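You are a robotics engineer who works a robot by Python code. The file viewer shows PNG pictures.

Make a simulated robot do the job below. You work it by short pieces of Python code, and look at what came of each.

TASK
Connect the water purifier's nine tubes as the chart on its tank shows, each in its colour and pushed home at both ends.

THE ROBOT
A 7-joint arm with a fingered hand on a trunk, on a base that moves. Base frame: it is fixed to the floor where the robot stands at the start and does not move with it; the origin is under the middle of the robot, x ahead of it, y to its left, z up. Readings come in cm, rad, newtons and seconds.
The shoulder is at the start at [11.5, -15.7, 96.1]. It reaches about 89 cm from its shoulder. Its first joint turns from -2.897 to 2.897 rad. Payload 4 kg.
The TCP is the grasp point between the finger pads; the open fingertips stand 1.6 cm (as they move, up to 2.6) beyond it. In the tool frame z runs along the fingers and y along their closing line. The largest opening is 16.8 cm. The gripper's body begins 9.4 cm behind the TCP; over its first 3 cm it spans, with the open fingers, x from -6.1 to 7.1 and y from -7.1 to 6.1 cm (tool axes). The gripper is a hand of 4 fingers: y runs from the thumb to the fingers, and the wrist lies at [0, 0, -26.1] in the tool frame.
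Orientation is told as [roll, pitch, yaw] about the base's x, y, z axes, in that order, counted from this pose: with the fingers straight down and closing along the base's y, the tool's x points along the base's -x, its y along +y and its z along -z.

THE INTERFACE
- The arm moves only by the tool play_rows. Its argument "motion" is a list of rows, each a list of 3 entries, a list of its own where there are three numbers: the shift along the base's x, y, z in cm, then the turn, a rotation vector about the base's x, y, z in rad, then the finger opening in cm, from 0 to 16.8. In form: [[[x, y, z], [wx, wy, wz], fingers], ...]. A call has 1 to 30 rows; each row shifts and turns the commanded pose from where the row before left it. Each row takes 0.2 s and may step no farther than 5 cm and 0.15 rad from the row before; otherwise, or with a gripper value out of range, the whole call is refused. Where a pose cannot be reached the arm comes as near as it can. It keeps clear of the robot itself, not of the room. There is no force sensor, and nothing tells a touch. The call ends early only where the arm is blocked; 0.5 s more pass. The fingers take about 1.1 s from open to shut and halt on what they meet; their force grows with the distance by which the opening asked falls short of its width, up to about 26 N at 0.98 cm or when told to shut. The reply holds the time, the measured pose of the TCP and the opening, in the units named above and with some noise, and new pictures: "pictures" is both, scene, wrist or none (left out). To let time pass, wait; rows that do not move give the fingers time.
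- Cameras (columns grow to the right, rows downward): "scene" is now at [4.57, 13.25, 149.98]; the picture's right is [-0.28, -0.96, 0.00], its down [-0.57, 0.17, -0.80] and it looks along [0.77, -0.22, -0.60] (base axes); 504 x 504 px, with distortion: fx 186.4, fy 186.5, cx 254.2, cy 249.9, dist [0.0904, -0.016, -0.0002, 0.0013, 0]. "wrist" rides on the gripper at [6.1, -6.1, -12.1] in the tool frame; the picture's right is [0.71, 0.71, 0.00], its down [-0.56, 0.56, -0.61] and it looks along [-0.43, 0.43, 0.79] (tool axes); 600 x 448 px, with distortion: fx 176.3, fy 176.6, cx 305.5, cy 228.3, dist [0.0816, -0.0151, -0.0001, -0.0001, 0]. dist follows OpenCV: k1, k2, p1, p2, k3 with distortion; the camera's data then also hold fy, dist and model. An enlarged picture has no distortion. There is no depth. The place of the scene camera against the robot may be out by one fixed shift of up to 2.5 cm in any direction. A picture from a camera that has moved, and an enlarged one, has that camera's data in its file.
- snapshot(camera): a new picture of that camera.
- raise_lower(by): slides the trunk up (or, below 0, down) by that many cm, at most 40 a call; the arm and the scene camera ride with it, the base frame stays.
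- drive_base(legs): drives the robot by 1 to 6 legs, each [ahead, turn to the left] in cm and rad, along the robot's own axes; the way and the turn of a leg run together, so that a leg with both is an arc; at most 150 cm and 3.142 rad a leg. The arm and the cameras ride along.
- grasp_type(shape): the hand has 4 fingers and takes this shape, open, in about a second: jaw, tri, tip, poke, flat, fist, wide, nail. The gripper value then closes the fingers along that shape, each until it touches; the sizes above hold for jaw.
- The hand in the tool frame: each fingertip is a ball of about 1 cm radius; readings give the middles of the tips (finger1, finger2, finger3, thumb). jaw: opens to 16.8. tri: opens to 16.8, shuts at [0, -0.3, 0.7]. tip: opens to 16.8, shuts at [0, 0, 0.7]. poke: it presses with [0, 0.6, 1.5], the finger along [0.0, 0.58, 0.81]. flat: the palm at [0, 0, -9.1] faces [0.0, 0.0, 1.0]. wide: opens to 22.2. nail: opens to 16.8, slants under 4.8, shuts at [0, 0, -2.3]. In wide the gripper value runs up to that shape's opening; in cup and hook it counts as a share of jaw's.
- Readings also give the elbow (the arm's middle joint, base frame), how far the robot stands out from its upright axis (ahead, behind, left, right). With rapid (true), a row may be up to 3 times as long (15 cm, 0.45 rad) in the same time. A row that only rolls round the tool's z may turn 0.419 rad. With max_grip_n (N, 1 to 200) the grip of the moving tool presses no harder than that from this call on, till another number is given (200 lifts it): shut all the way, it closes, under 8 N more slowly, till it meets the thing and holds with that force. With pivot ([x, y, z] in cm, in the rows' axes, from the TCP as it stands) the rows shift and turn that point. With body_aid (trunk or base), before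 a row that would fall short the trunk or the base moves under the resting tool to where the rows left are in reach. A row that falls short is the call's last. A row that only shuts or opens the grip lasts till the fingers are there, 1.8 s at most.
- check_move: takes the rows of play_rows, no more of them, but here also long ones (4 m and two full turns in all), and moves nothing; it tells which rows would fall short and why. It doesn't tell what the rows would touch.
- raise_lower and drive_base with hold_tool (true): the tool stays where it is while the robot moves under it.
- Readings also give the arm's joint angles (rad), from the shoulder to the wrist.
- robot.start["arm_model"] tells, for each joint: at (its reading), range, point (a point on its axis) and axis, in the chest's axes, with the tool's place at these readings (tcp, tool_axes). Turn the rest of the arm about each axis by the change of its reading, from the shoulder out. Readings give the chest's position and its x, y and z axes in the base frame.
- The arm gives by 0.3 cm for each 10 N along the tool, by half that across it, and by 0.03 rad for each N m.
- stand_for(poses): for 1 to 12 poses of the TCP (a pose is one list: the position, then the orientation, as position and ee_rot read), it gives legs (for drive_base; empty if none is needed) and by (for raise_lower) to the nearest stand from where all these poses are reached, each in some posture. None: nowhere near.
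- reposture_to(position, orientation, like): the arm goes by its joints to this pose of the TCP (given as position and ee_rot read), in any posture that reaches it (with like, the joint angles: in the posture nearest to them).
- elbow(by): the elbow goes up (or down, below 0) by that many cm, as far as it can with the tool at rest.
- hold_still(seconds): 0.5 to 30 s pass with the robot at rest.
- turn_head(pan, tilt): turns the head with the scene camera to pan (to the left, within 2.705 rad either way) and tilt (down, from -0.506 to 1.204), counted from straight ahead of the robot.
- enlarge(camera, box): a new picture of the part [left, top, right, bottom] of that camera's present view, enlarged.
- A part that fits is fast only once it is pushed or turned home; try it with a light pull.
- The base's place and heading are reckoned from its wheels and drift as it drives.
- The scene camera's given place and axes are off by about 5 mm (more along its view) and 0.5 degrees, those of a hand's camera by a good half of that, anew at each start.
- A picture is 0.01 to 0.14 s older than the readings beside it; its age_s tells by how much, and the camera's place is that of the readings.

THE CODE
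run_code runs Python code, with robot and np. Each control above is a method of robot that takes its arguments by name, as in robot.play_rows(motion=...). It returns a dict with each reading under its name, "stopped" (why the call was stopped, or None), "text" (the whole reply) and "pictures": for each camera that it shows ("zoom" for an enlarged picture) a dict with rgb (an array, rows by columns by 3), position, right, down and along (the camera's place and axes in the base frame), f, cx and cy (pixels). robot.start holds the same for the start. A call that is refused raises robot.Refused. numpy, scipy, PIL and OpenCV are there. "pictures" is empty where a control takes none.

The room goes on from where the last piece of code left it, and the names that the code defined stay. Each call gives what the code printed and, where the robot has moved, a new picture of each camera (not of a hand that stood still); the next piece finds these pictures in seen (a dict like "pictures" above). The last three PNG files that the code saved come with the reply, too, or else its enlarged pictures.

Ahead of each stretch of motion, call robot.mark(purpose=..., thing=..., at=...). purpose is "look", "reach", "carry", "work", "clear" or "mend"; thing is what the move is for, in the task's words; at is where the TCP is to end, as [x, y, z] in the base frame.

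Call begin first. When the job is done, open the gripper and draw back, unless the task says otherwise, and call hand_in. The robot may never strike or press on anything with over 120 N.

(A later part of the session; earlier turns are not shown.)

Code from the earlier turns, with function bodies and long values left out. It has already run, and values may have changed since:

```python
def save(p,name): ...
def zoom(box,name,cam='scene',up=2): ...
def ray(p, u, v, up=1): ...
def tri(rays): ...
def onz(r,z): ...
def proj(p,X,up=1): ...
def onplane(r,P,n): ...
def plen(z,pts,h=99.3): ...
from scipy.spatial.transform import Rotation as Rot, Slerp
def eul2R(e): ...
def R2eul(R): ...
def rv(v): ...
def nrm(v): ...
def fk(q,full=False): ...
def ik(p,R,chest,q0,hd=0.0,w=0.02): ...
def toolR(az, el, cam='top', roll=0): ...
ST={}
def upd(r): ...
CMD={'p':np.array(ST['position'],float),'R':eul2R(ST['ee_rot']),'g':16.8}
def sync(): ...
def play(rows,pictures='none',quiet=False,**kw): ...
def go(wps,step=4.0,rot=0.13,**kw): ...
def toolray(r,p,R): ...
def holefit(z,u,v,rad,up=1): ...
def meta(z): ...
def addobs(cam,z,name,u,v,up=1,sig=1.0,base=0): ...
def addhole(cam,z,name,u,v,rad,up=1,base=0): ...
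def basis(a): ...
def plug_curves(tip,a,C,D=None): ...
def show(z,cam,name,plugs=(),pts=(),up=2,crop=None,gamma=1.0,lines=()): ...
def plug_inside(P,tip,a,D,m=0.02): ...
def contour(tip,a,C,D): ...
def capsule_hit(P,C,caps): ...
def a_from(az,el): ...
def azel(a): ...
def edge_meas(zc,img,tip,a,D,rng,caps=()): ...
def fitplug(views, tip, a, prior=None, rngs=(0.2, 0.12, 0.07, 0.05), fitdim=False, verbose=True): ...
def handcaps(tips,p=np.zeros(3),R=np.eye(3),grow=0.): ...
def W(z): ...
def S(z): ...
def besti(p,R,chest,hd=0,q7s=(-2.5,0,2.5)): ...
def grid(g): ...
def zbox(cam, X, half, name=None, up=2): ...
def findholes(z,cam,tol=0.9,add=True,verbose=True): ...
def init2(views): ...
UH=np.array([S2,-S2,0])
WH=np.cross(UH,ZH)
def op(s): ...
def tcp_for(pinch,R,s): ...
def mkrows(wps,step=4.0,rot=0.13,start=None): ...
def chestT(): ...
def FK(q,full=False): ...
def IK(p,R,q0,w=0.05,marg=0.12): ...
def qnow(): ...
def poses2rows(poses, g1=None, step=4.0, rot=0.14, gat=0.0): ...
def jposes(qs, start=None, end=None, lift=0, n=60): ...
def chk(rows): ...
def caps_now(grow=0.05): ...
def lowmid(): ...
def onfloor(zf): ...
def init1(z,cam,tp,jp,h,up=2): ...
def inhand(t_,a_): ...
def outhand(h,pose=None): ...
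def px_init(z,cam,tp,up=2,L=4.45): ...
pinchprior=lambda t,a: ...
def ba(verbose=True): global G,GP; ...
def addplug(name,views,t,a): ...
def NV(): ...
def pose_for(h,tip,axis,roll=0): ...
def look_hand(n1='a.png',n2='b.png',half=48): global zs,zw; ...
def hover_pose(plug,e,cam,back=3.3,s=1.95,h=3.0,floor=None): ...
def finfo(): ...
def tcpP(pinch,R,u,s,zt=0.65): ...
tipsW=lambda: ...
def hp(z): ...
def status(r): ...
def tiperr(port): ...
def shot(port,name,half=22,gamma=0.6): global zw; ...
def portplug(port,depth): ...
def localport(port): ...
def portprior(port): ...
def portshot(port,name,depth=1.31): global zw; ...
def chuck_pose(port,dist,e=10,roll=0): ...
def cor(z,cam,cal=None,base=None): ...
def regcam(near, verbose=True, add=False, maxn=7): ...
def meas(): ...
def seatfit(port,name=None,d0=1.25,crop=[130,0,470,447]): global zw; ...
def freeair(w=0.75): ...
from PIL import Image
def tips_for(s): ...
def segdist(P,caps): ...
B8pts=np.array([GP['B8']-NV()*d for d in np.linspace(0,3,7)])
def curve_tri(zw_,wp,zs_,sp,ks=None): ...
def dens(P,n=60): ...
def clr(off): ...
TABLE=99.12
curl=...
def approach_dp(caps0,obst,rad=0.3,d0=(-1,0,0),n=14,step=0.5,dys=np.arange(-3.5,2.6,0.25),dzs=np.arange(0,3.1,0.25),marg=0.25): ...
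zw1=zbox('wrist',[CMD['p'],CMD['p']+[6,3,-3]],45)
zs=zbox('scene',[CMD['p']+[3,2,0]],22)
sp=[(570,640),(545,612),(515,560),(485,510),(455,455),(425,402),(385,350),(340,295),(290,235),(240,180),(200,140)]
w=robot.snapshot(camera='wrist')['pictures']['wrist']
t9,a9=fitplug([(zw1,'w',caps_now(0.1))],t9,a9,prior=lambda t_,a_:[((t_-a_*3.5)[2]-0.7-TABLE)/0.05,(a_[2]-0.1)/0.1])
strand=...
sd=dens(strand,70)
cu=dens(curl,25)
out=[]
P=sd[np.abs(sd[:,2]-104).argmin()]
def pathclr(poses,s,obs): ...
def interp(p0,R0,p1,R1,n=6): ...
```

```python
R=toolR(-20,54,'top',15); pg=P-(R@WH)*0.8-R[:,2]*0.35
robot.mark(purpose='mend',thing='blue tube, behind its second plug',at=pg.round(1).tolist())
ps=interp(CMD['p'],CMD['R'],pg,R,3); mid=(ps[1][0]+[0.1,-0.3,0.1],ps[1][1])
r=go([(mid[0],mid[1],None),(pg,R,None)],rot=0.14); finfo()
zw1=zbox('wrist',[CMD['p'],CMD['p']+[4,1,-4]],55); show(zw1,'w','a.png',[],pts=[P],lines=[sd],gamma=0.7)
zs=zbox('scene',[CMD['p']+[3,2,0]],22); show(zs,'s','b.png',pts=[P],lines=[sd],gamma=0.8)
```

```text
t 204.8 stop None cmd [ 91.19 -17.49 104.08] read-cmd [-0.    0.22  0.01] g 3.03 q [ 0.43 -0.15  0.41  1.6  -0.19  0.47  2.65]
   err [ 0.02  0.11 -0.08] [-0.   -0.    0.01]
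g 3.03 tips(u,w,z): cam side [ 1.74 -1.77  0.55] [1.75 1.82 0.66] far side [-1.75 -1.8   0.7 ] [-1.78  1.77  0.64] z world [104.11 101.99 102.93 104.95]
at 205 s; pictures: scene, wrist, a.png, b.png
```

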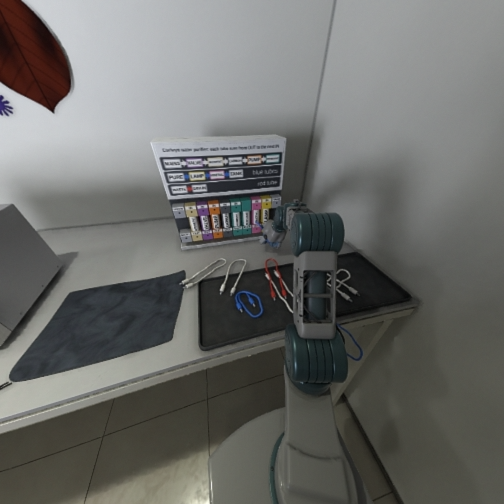

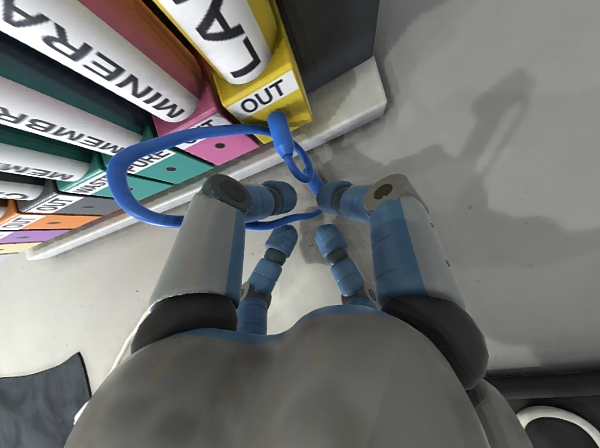

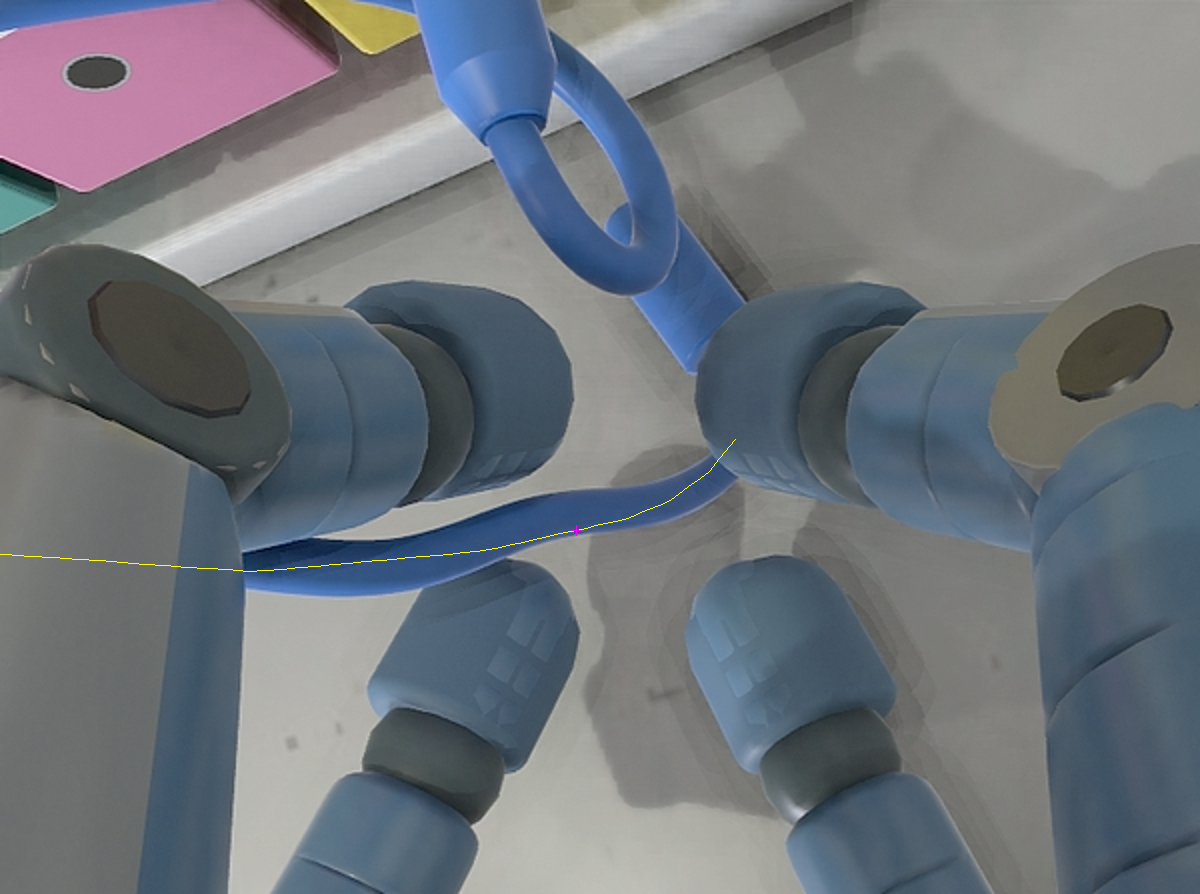

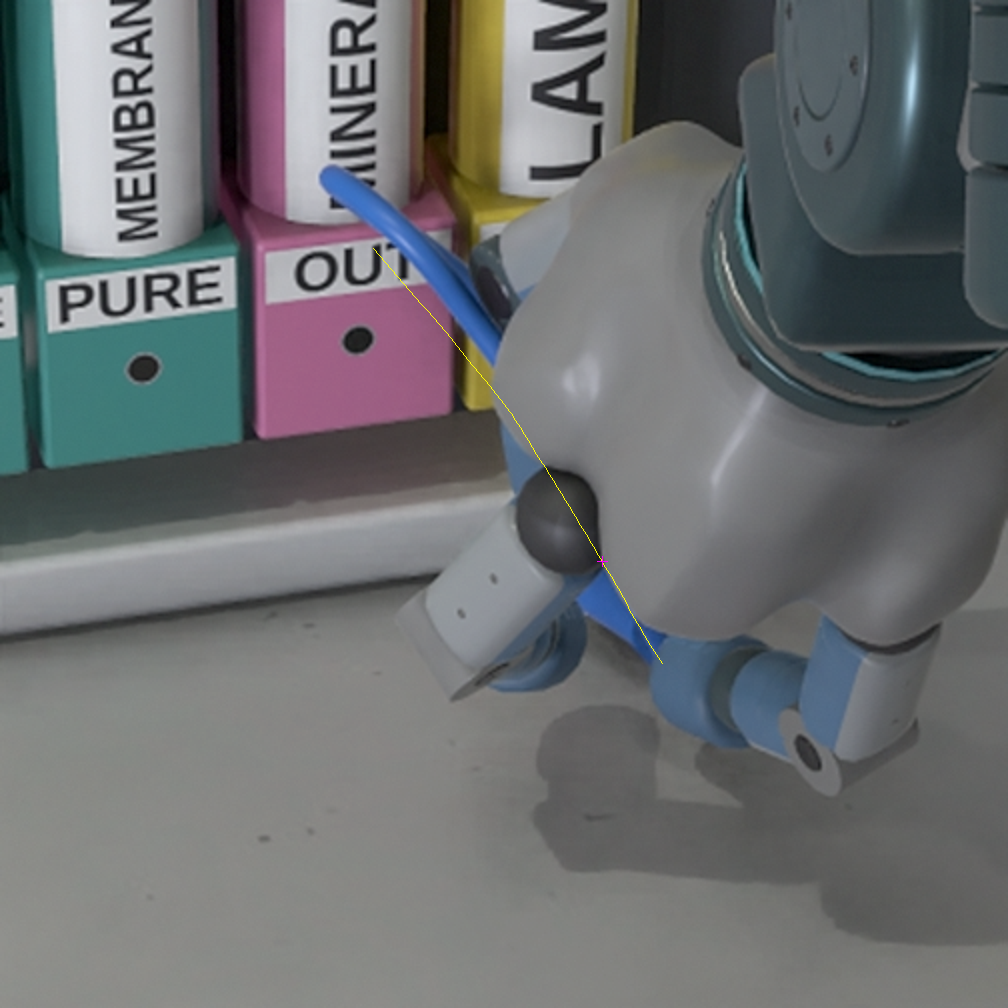

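```python
r=go([(CMD['p']+CMD['R'][:,2]*0.3,None,1.6),(None,None,0.0)],max_grip_n=12); finfo()
p0=CMD['p'].copy()
r=go([(p0+[-3.0,-0.8,0.6],None,None,1.6),(p0+[-4,-2.0,5.2],None,None,1.7)]); finfo()
zw1=zbox('wrist',[CMD['p'],CMD['p']+[4,0,-9]],55); show(zw1,'w','a.png',[],gamma=0.7)
zs=zbox('scene',[CMD['p']+[3,0,-3]],22); show(zs,'s','b.png',gamma=0.8)
```

```text
t 206.3 stop None cmd [ 91.38 -17.5  103.84] read-cmd [0.06 0.24 0.06] g 0.0 q [ 0.43 -0.15  0.42  1.58 -0.19  0.47  2.65]
   err [0.12 0.17 0.01] [-0. -0.  0.]
g 0.0 tips(u,w,z): cam side [ 0.85 -0.86  0.74] [0.77 0.87 0.92] far side [-0.86 -0.83  0.77] [-0.83  0.85  0.87] z world [103.54 102.55 102.92 103.8 ]
t 208.0 stop None cmd [ 87.38 -19.5  109.04] read-cmd [ 0.11  0.3  -0.01] g 0.0 q [ 0.48 -0.13  0.25  1.64 -0.26  0.58  2.65]
   err [0.03 0.31 0.04] [-0. -0.  0.]
g 0.0 tips(u,w,z): cam side [ 0.67 -0.67  0.91] [0.88 0.84 0.78] far side [-0.64 -0.71  0.9 ] [-0.81  0.88  0.98] z world [108.6  107.84 108.1  109.21]
at 208 s; pictures: scene, wrist, a.png, b.png
```

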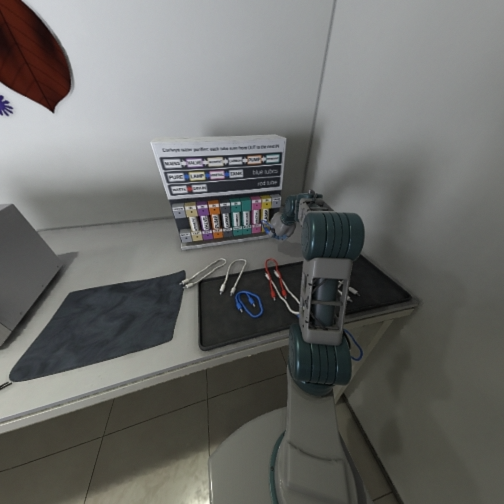

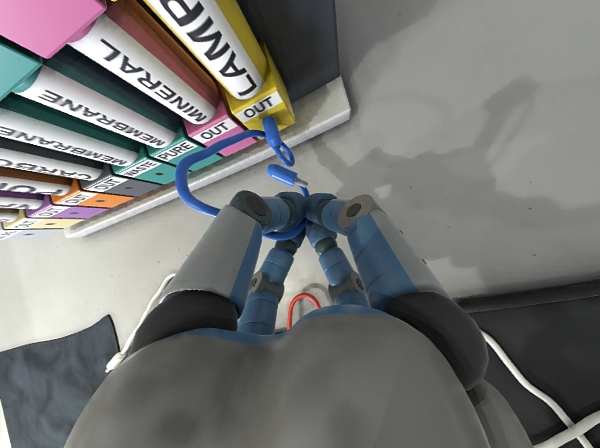

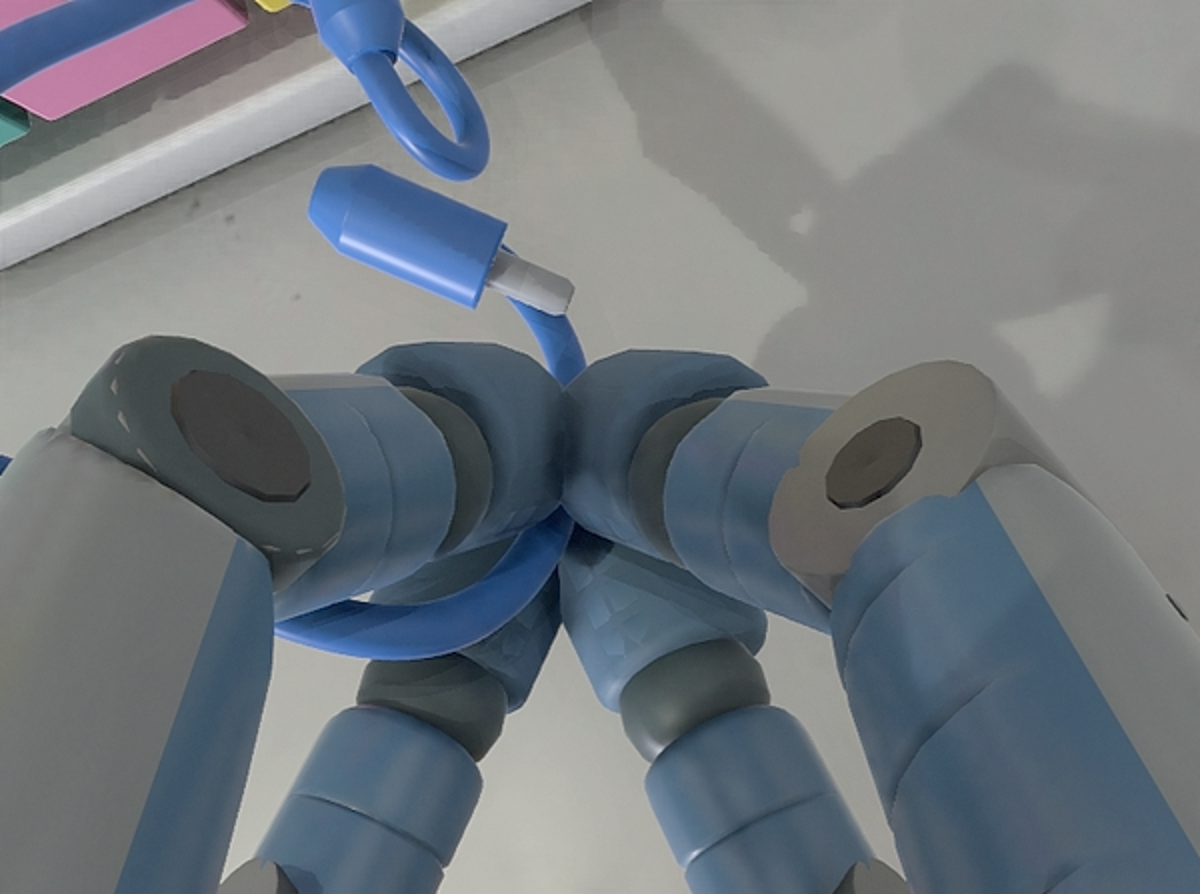

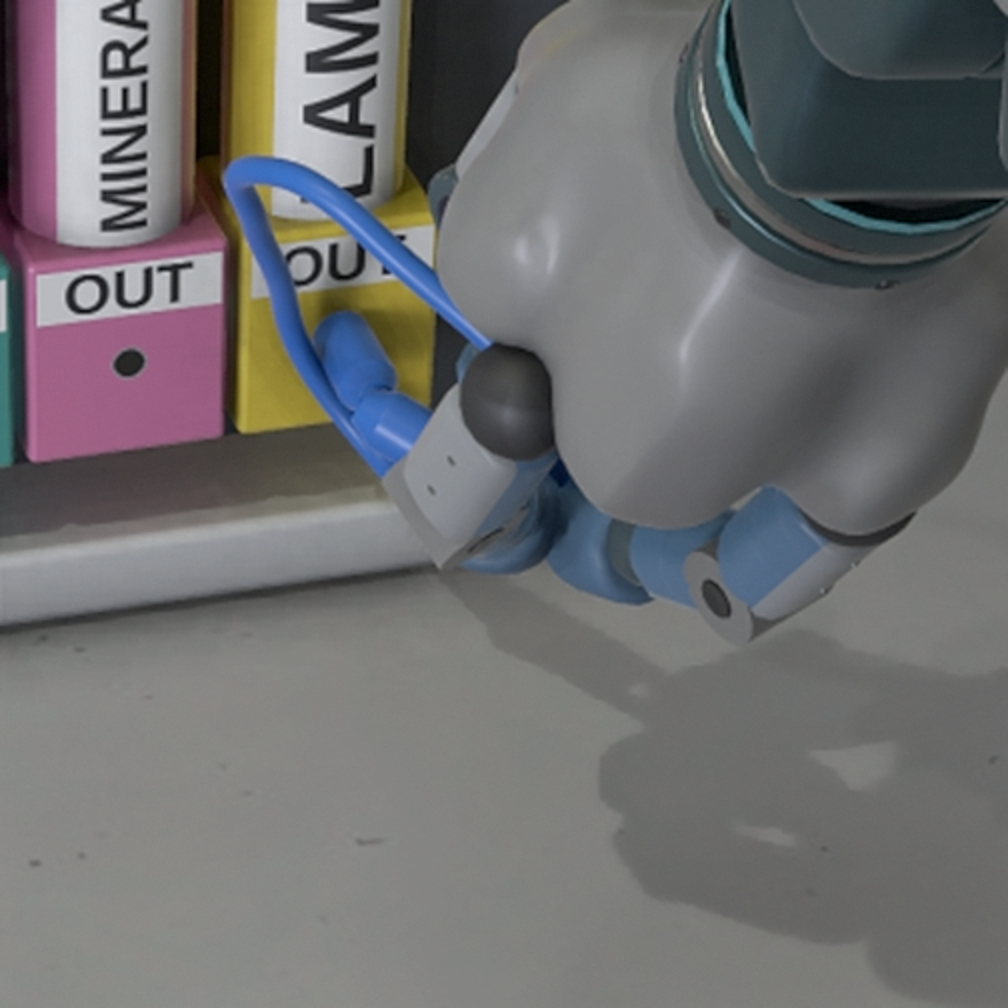

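```python
ax=nrm([-0.6,-0.8,0]); R1=rv(ax*np.radians(48))@CMD['R']; p1=np.array([87.0,-20.0,108.5]); print(np.degrees(azel(R1[:,2])),IK(p1,R1,qnow(),marg=-0.05))
rows=mkrows([(p1,R1,None)],rot=0.145); c=chk(rows)
caps=handcaps(ST['fingertips'],p1,R1); print('low',min(min(A[2],B_[2])-r for A,B_,r in caps),'wrist',p1-R1[:,2]*26)
```

```text
[-14.83  -8.63] (array([ 0.42, -0.21,  0.25,  2.35,  0.06, -0.88,  2.37]), 0.0)
6 rows: every row is in reach
low 103.72699134748642 wrist [ 62.15 -13.42 112.4 ]
at 208 s; pictures: scene, wrist
```

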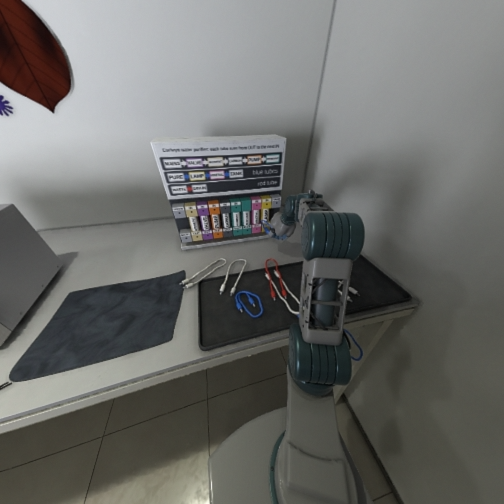

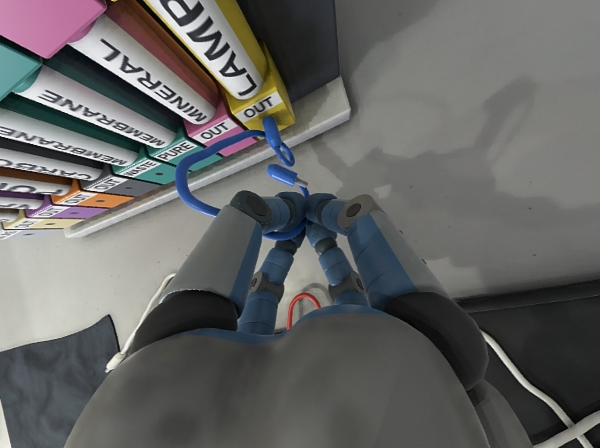

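```python
r=play(rows); finfo()
zw1=zbox('wrist',[CMD['p'],CMD['p']+[5,2,-2]],60); show(zw1,'w','a.png',[],gamma=0.7)
zs=zbox('scene',[CMD['p']+[3,0,-1]],22); show(zs,'s','b.png',gamma=0.8)
```

```text
t 209.8 stop None cmd [ 87.  -20.  108.5] read-cmd [-0.03  0.25  0.07] g 0.0 q [ 0.41 -0.21  0.25  2.35  0.09 -0.88  2.4 ]
   err [0.04 0.21 0.05] [-0.  0. -0.]
g 0.0 tips(u,w,z): cam side [ 0.67 -0.67  0.91] [0.88 0.84 0.78] far side [-0.64 -0.71  0.9 ] [-0.81  0.88  0.98] z world [109.12 107.82 107.59 109.29]
at 211 s; pictures: scene, wrist, a.png, b.png
```

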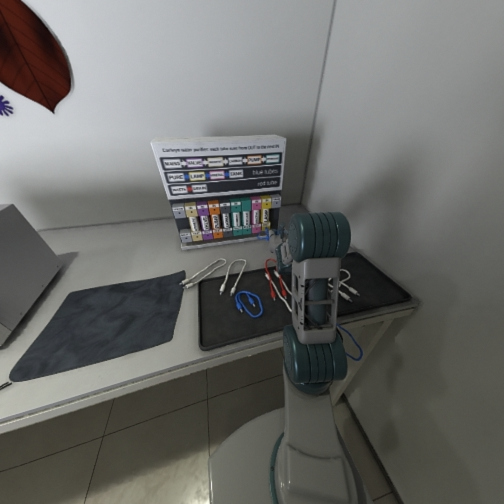

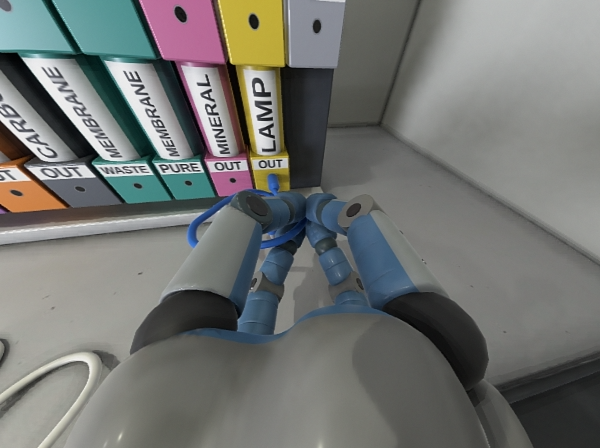

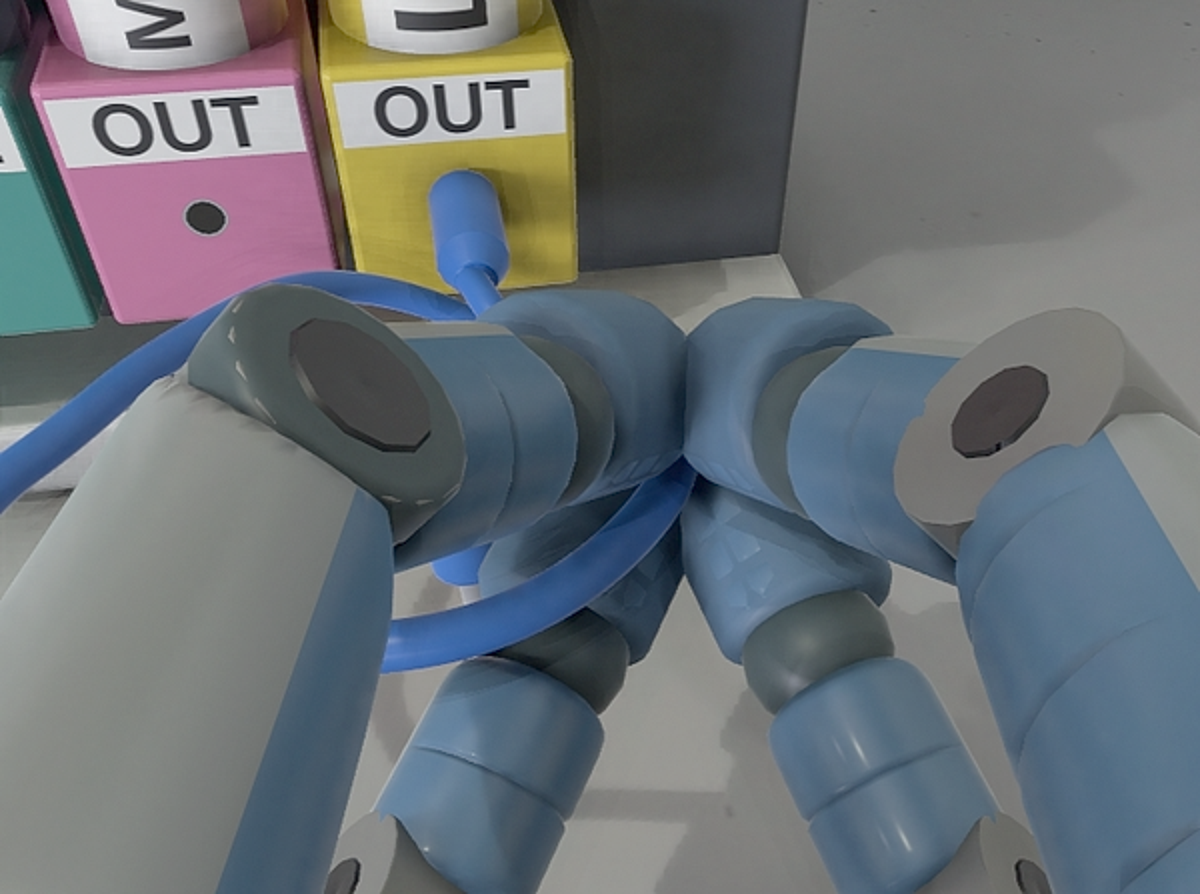

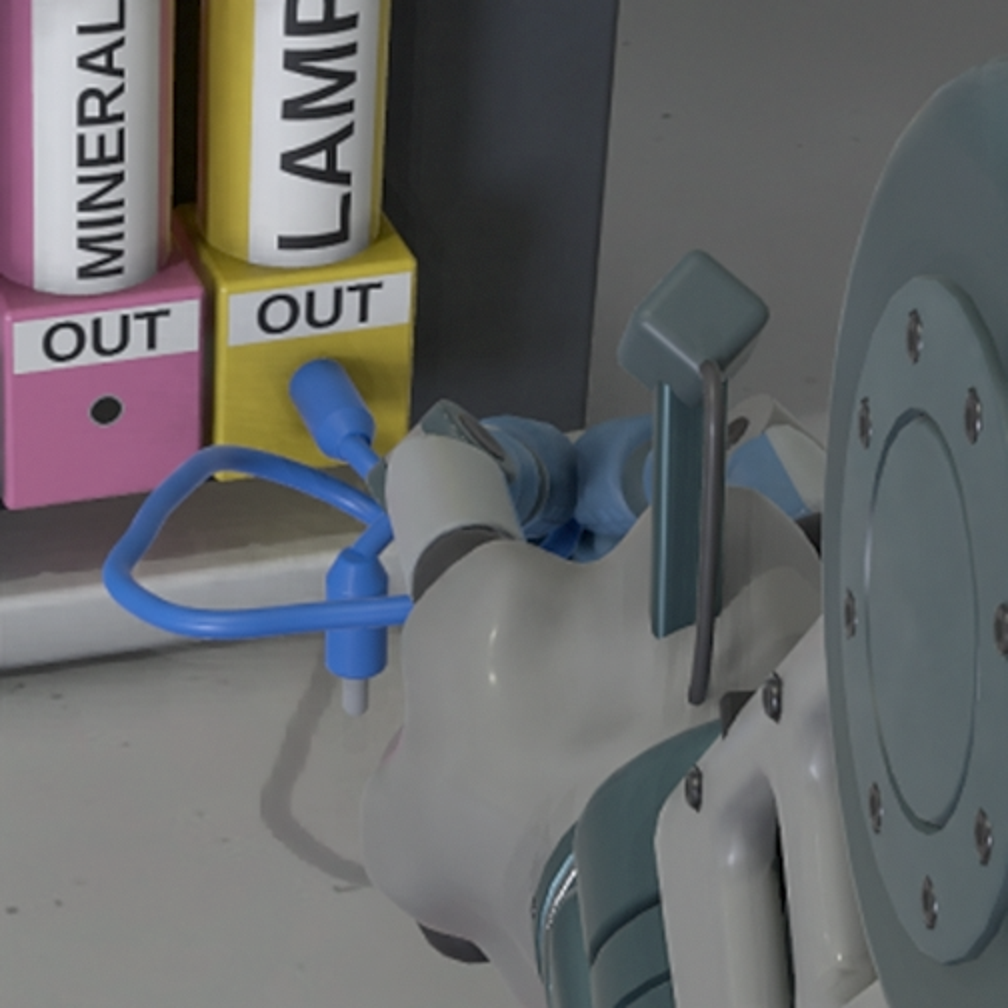

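```python
R1=toolR(-18,52,'top',10); p1=np.array([87.3,-21.3,108.6])
r=go([(p1,R1,None)],rot=0.148)
zw1=zbox('wrist',[CMD['p'],CMD['p']+[5,2,-7]],50); show(zw1,'w','a.png',[],gamma=0.7)
zs=zbox('scene',[CMD['p']+[3,0,-3]],22); show(zs,'s','b.png',gamma=0.8)
```

```text
t 214.1 stop None cmd [ 87.3 -21.3 108.6] read-cmd [-0.01  0.17  0.04] g 0.0 q [ 0.48 -0.14  0.26  1.66 -0.19  0.56  2.54]
   err [0.17 0.06 0.  ] [ 0.  0. -0.]
at 215 s; pictures: scene, wrist, a.png, b.png
```

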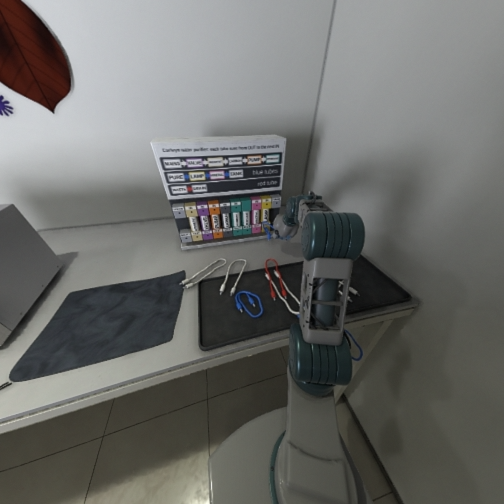

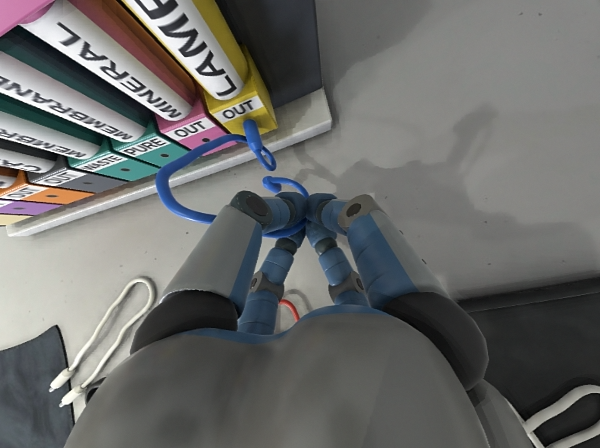

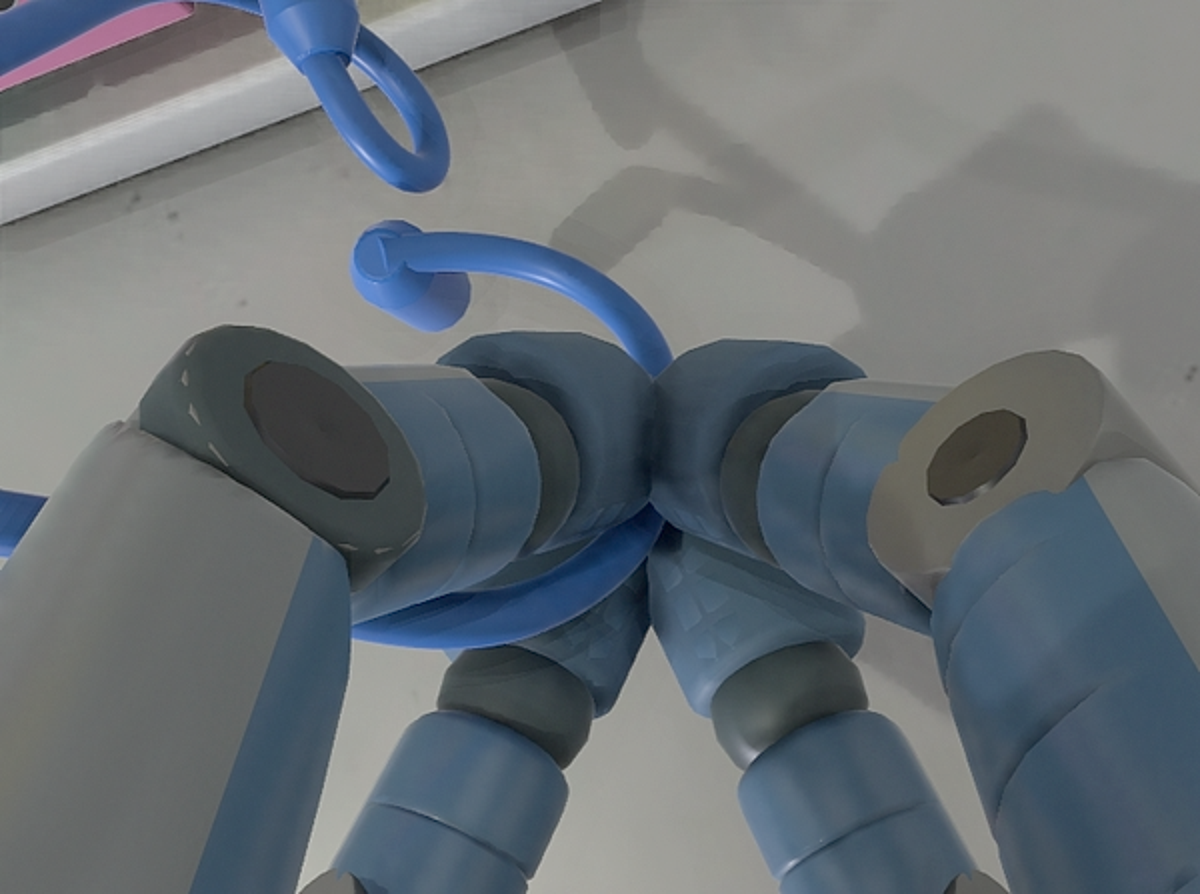

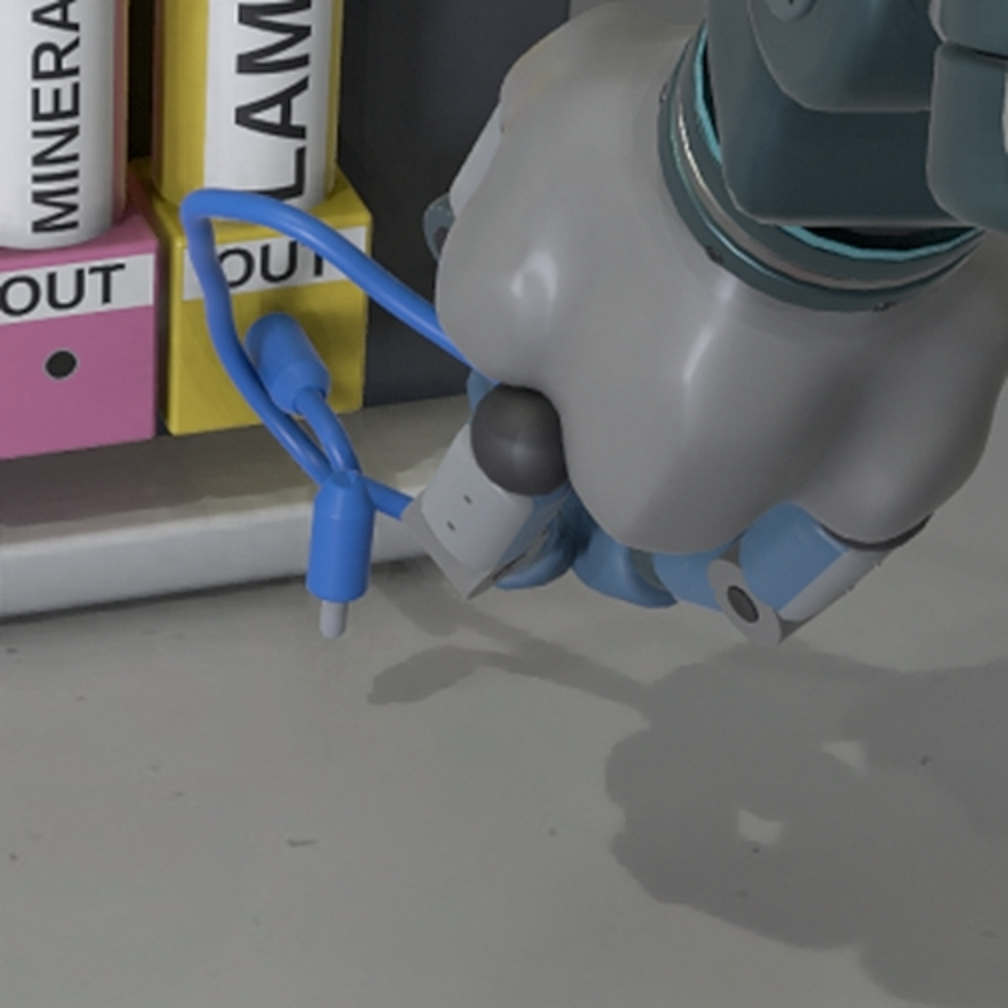

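```python
J,e_=tri([ray(W(zw1),378,255,2),ray(S(zs),346,476,2)]); print('J',J,e_,'rel',J-CMD['p'])
tf,af=fitplug([(zw1,'w',caps_now(0.1)),(zs,'s')],J-[0,0,4.11],nrm([0.02,0,-1]),prior=lambda t_,a_:np.r_[a_[:2]/0.03]); print(tf,tf-af*4.11)
```

```text
J [ 93.17 -18.13 105.73] [0.04, 0.04] rel [ 5.87  3.17 -2.87]
fit tip [ 93.32 -18.08 101.51] az,el [ 23.7 -86.9] n [26, 74] med 0.51 sd [0.02 0.01 0.01] [8.12 0.47] {}
[ 93.32 -18.08 101.51] [ 93.12 -18.17 105.61]
at 215 s; pictures: none, as the robot has not moved
```

```python
robot.mark(purpose='mend',thing='blue tube, second plug',at=[83,-22.5,101.8])
r=go([([87.3,-22.4,106.7],None,None,1.1),([87.3,-22.4,106.45],None,None),([86.8,-22.42,105.8],None,None),([85.7,-22.45,105.0],None,None),([84.4,-22.5,103.8],None,None),([83.5,-22.5,102.6],None,None),([83.0,-22.5,101.8],None,None)]); finfo()
zw1=zbox('wrist',[CMD['p'],CMD['p']+[11,3,-2]],40); show(zw1,'w','a.png',[],gamma=0.7)
zs=zbox('scene',[CMD['p']+[6,2,0]],22); show(zs,'s','b.png',gamma=0.8)
```

```text
t 217.3 stop None cmd [ 83.  -22.5 101.8] read-cmd [ 0.14  0.2  -0.06] g 0.0 q [ 0.53 -0.13  0.22  1.96 -0.2   0.3   2.45]
   err [ 0.12  0.21 -0.04] [-0. -0.  0.]
g 0.0 tips(u,w,z): cam side [ 0.67 -0.67  0.91] [0.88 0.84 0.78] far side [-0.64 -0.71  0.9 ] [-0.81  0.88  0.98] z world [101.34 100.55 100.66 101.84]
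at 217 s; pictures: scene, wrist, a.png, b.png
```

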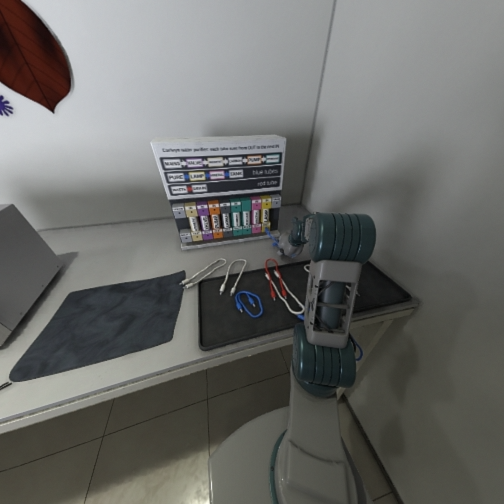

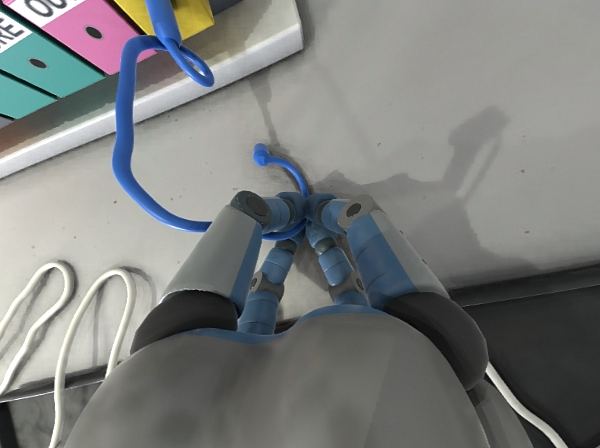

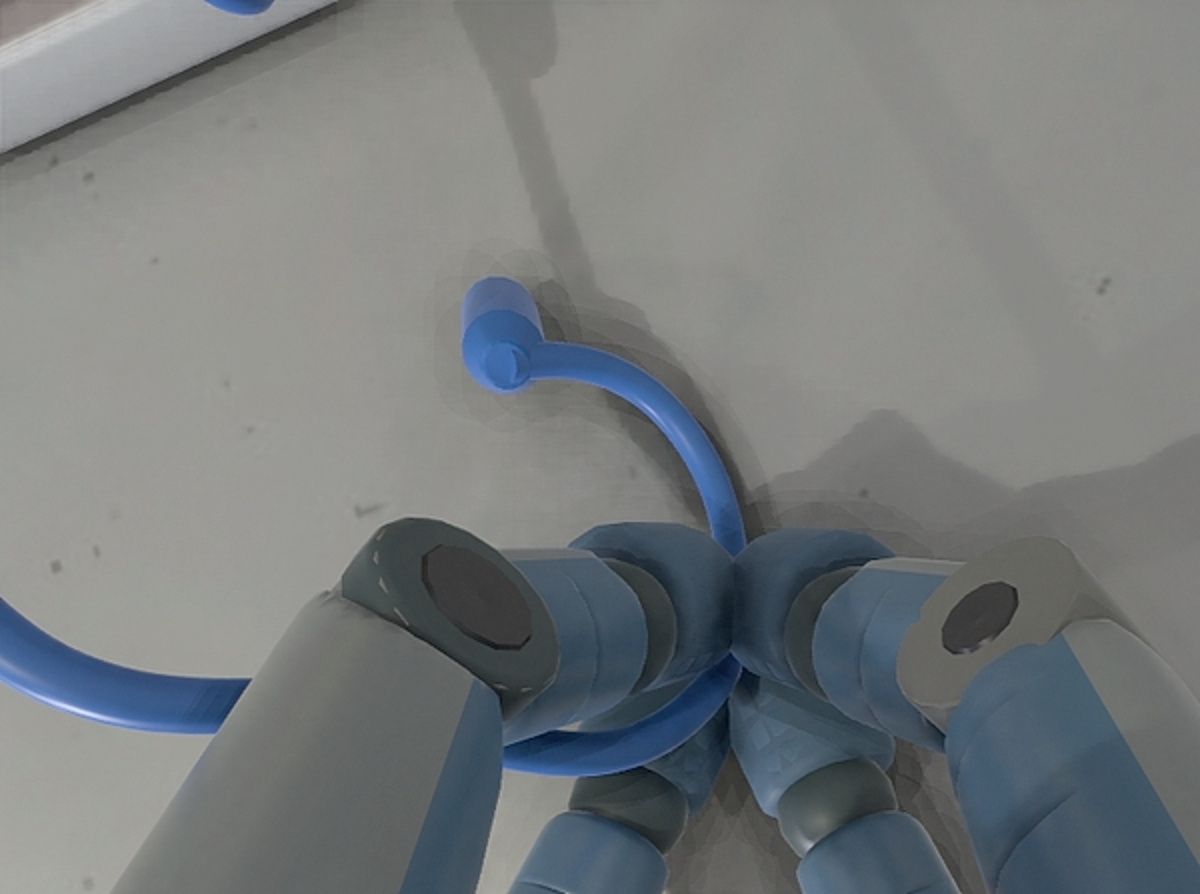

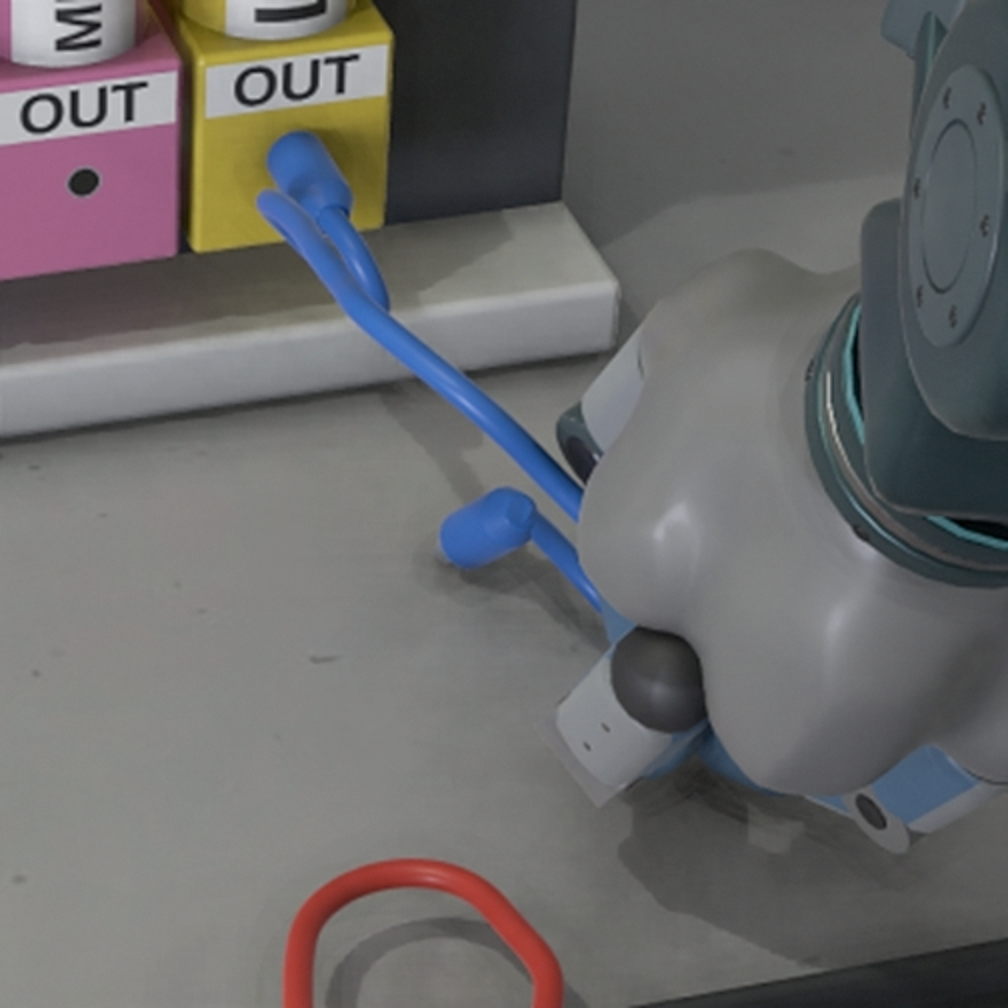

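```python
J,e_=tri([ray(W(zw1),507,365,2),ray(S(zs),524,510,2)]); F_,e2=tri([ray(W(zw1),497,310,2),ray(S(zs),468,540,2)]); print(J,e_,F_,e2,np.linalg.norm(J-F_))
tf,af=fitplug([(zw1,'w'),(zs,'s')],J+nrm(F_-J)*4.11,nrm(F_-J)); print(tf,tf-af*4.11,'rel',tf-af*4.11-CMD['p'])
curve_tri(zw1,[(560,360),(620,378),(670,420),(705,470)],zs,[(528,522),(555,550),(580,580),(602,610)])
show(zs,'s','b.png',[(tf,af)],gamma=0.8)
```

```text
[ 89.1  -20.44 102.19] [0.05, 0.05] [ 91.16 -20.01 100.15] [0.1, 0.1] 2.934116295096511
fit tip [ 91.95 -19.84  99.32] az,el [  9.9 -43.6] n [39, 56] med 0.69 sd [0.03 0.02 0.03] [0.77 0.48] {}
[ 91.95 -19.84  99.32] [ 89.02 -20.35 102.16] rel [6.02 2.15 0.36]
(560, 360) [(22, [89.39, -21.04, 101.2])]
(620, 378) [(84, [89.14, -21.77, 100.24])]
(670, 420) [(148, [88.4, -22.28, 99.54])]
(705, 470) []
at 217 s; pictures: b.png
```

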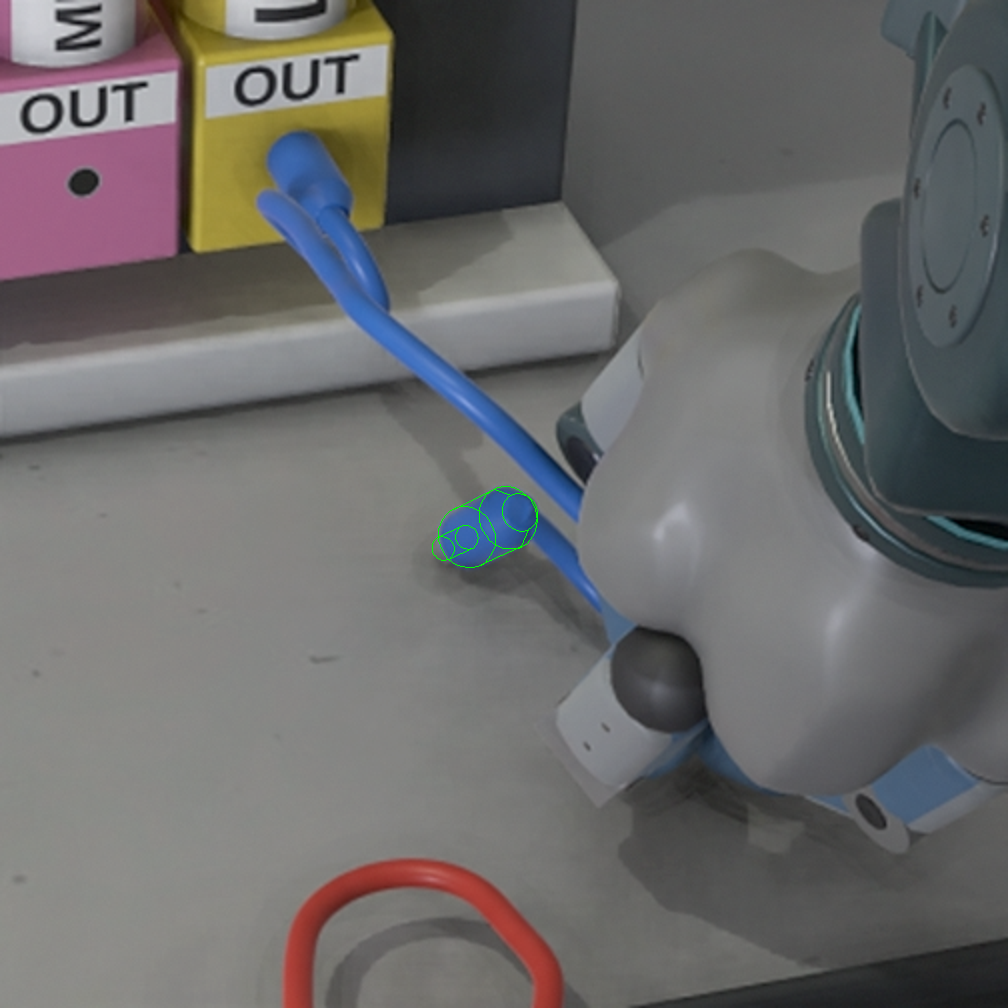

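```python
R2=toolR(-18,72,'top',0); p2=np.array([88.8,-22.7,104.6]); pm_=np.array([83.4,-23.0,104.6])
print(IK(p2+[1.2,0,0],R2,qnow(),marg=-0.05))
rows=mkrows([(pm_,R2,None),(p2,None,None,1.4)],rot=0.11); c=robot.check_move(motion=rows); print(c['text'][:200])
caps=handcaps(ST['fingertips'],p2+[1.2,0,0],R2); print('curl',(segdist(cu,caps)-.3).min().round(2),'B8',(segdist(B8pts[:5],caps)-.7).min().round(2))
```

```text
(array([ 0.36, -0.07,  0.73,  0.91,  0.02,  1.19,  2.36]), 0.0)
every row is in reach
fingertips at the last pose, as now bent (base frame): [[89.5, -23.5, 104.0], [88.2, -23.1, 103.6], [88.6, -21.6, 103.4], [90.1, -22.0, 104.2]]
curl 1.9 B8 3.17
at 217 s; pictures: scene, wrist
```

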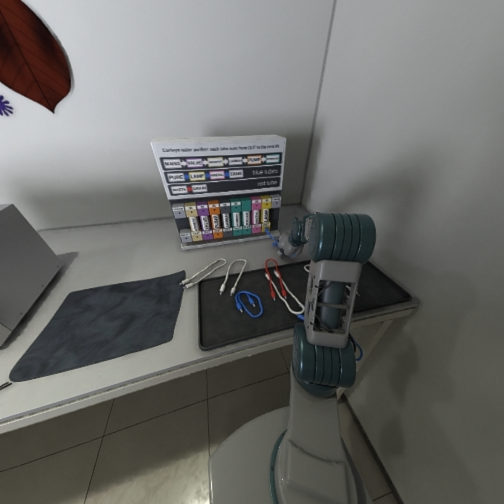

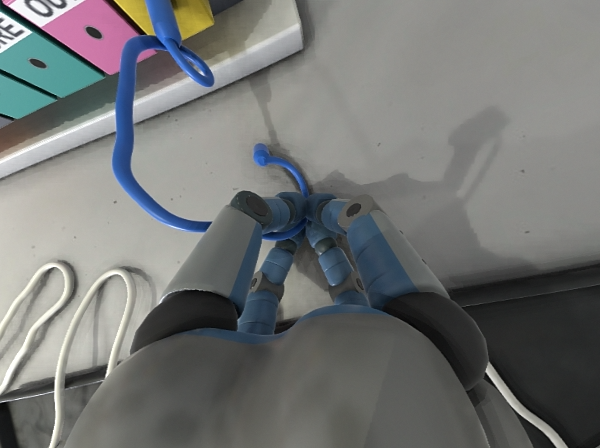

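```python
r=go([(np.array([83.0,-23.0,104.4]),R2,None)],rot=0.11)
zw1=zbox('wrist',[CMD['p'],CMD['p']+[9,3,-5]],40); show(zw1,'w','a.png',[],gamma=0.7)
zs=zbox('scene',[CMD['p']+[6,2,-2]],22); show(zs,'s','b.png',gamma=0.8)
```

```text
t 218.6 stop None cmd [ 83.  -23.  104.4] read-cmd [0.11 0.33 0.38] g 0.0 q [ 0.43 -0.11  0.41  1.41 -0.01  1.    2.35]
   err [-0.01  0.16  0.09] [-0. -0.  0.]
at 219 s; pictures: scene, wrist, a.png, b.png
```

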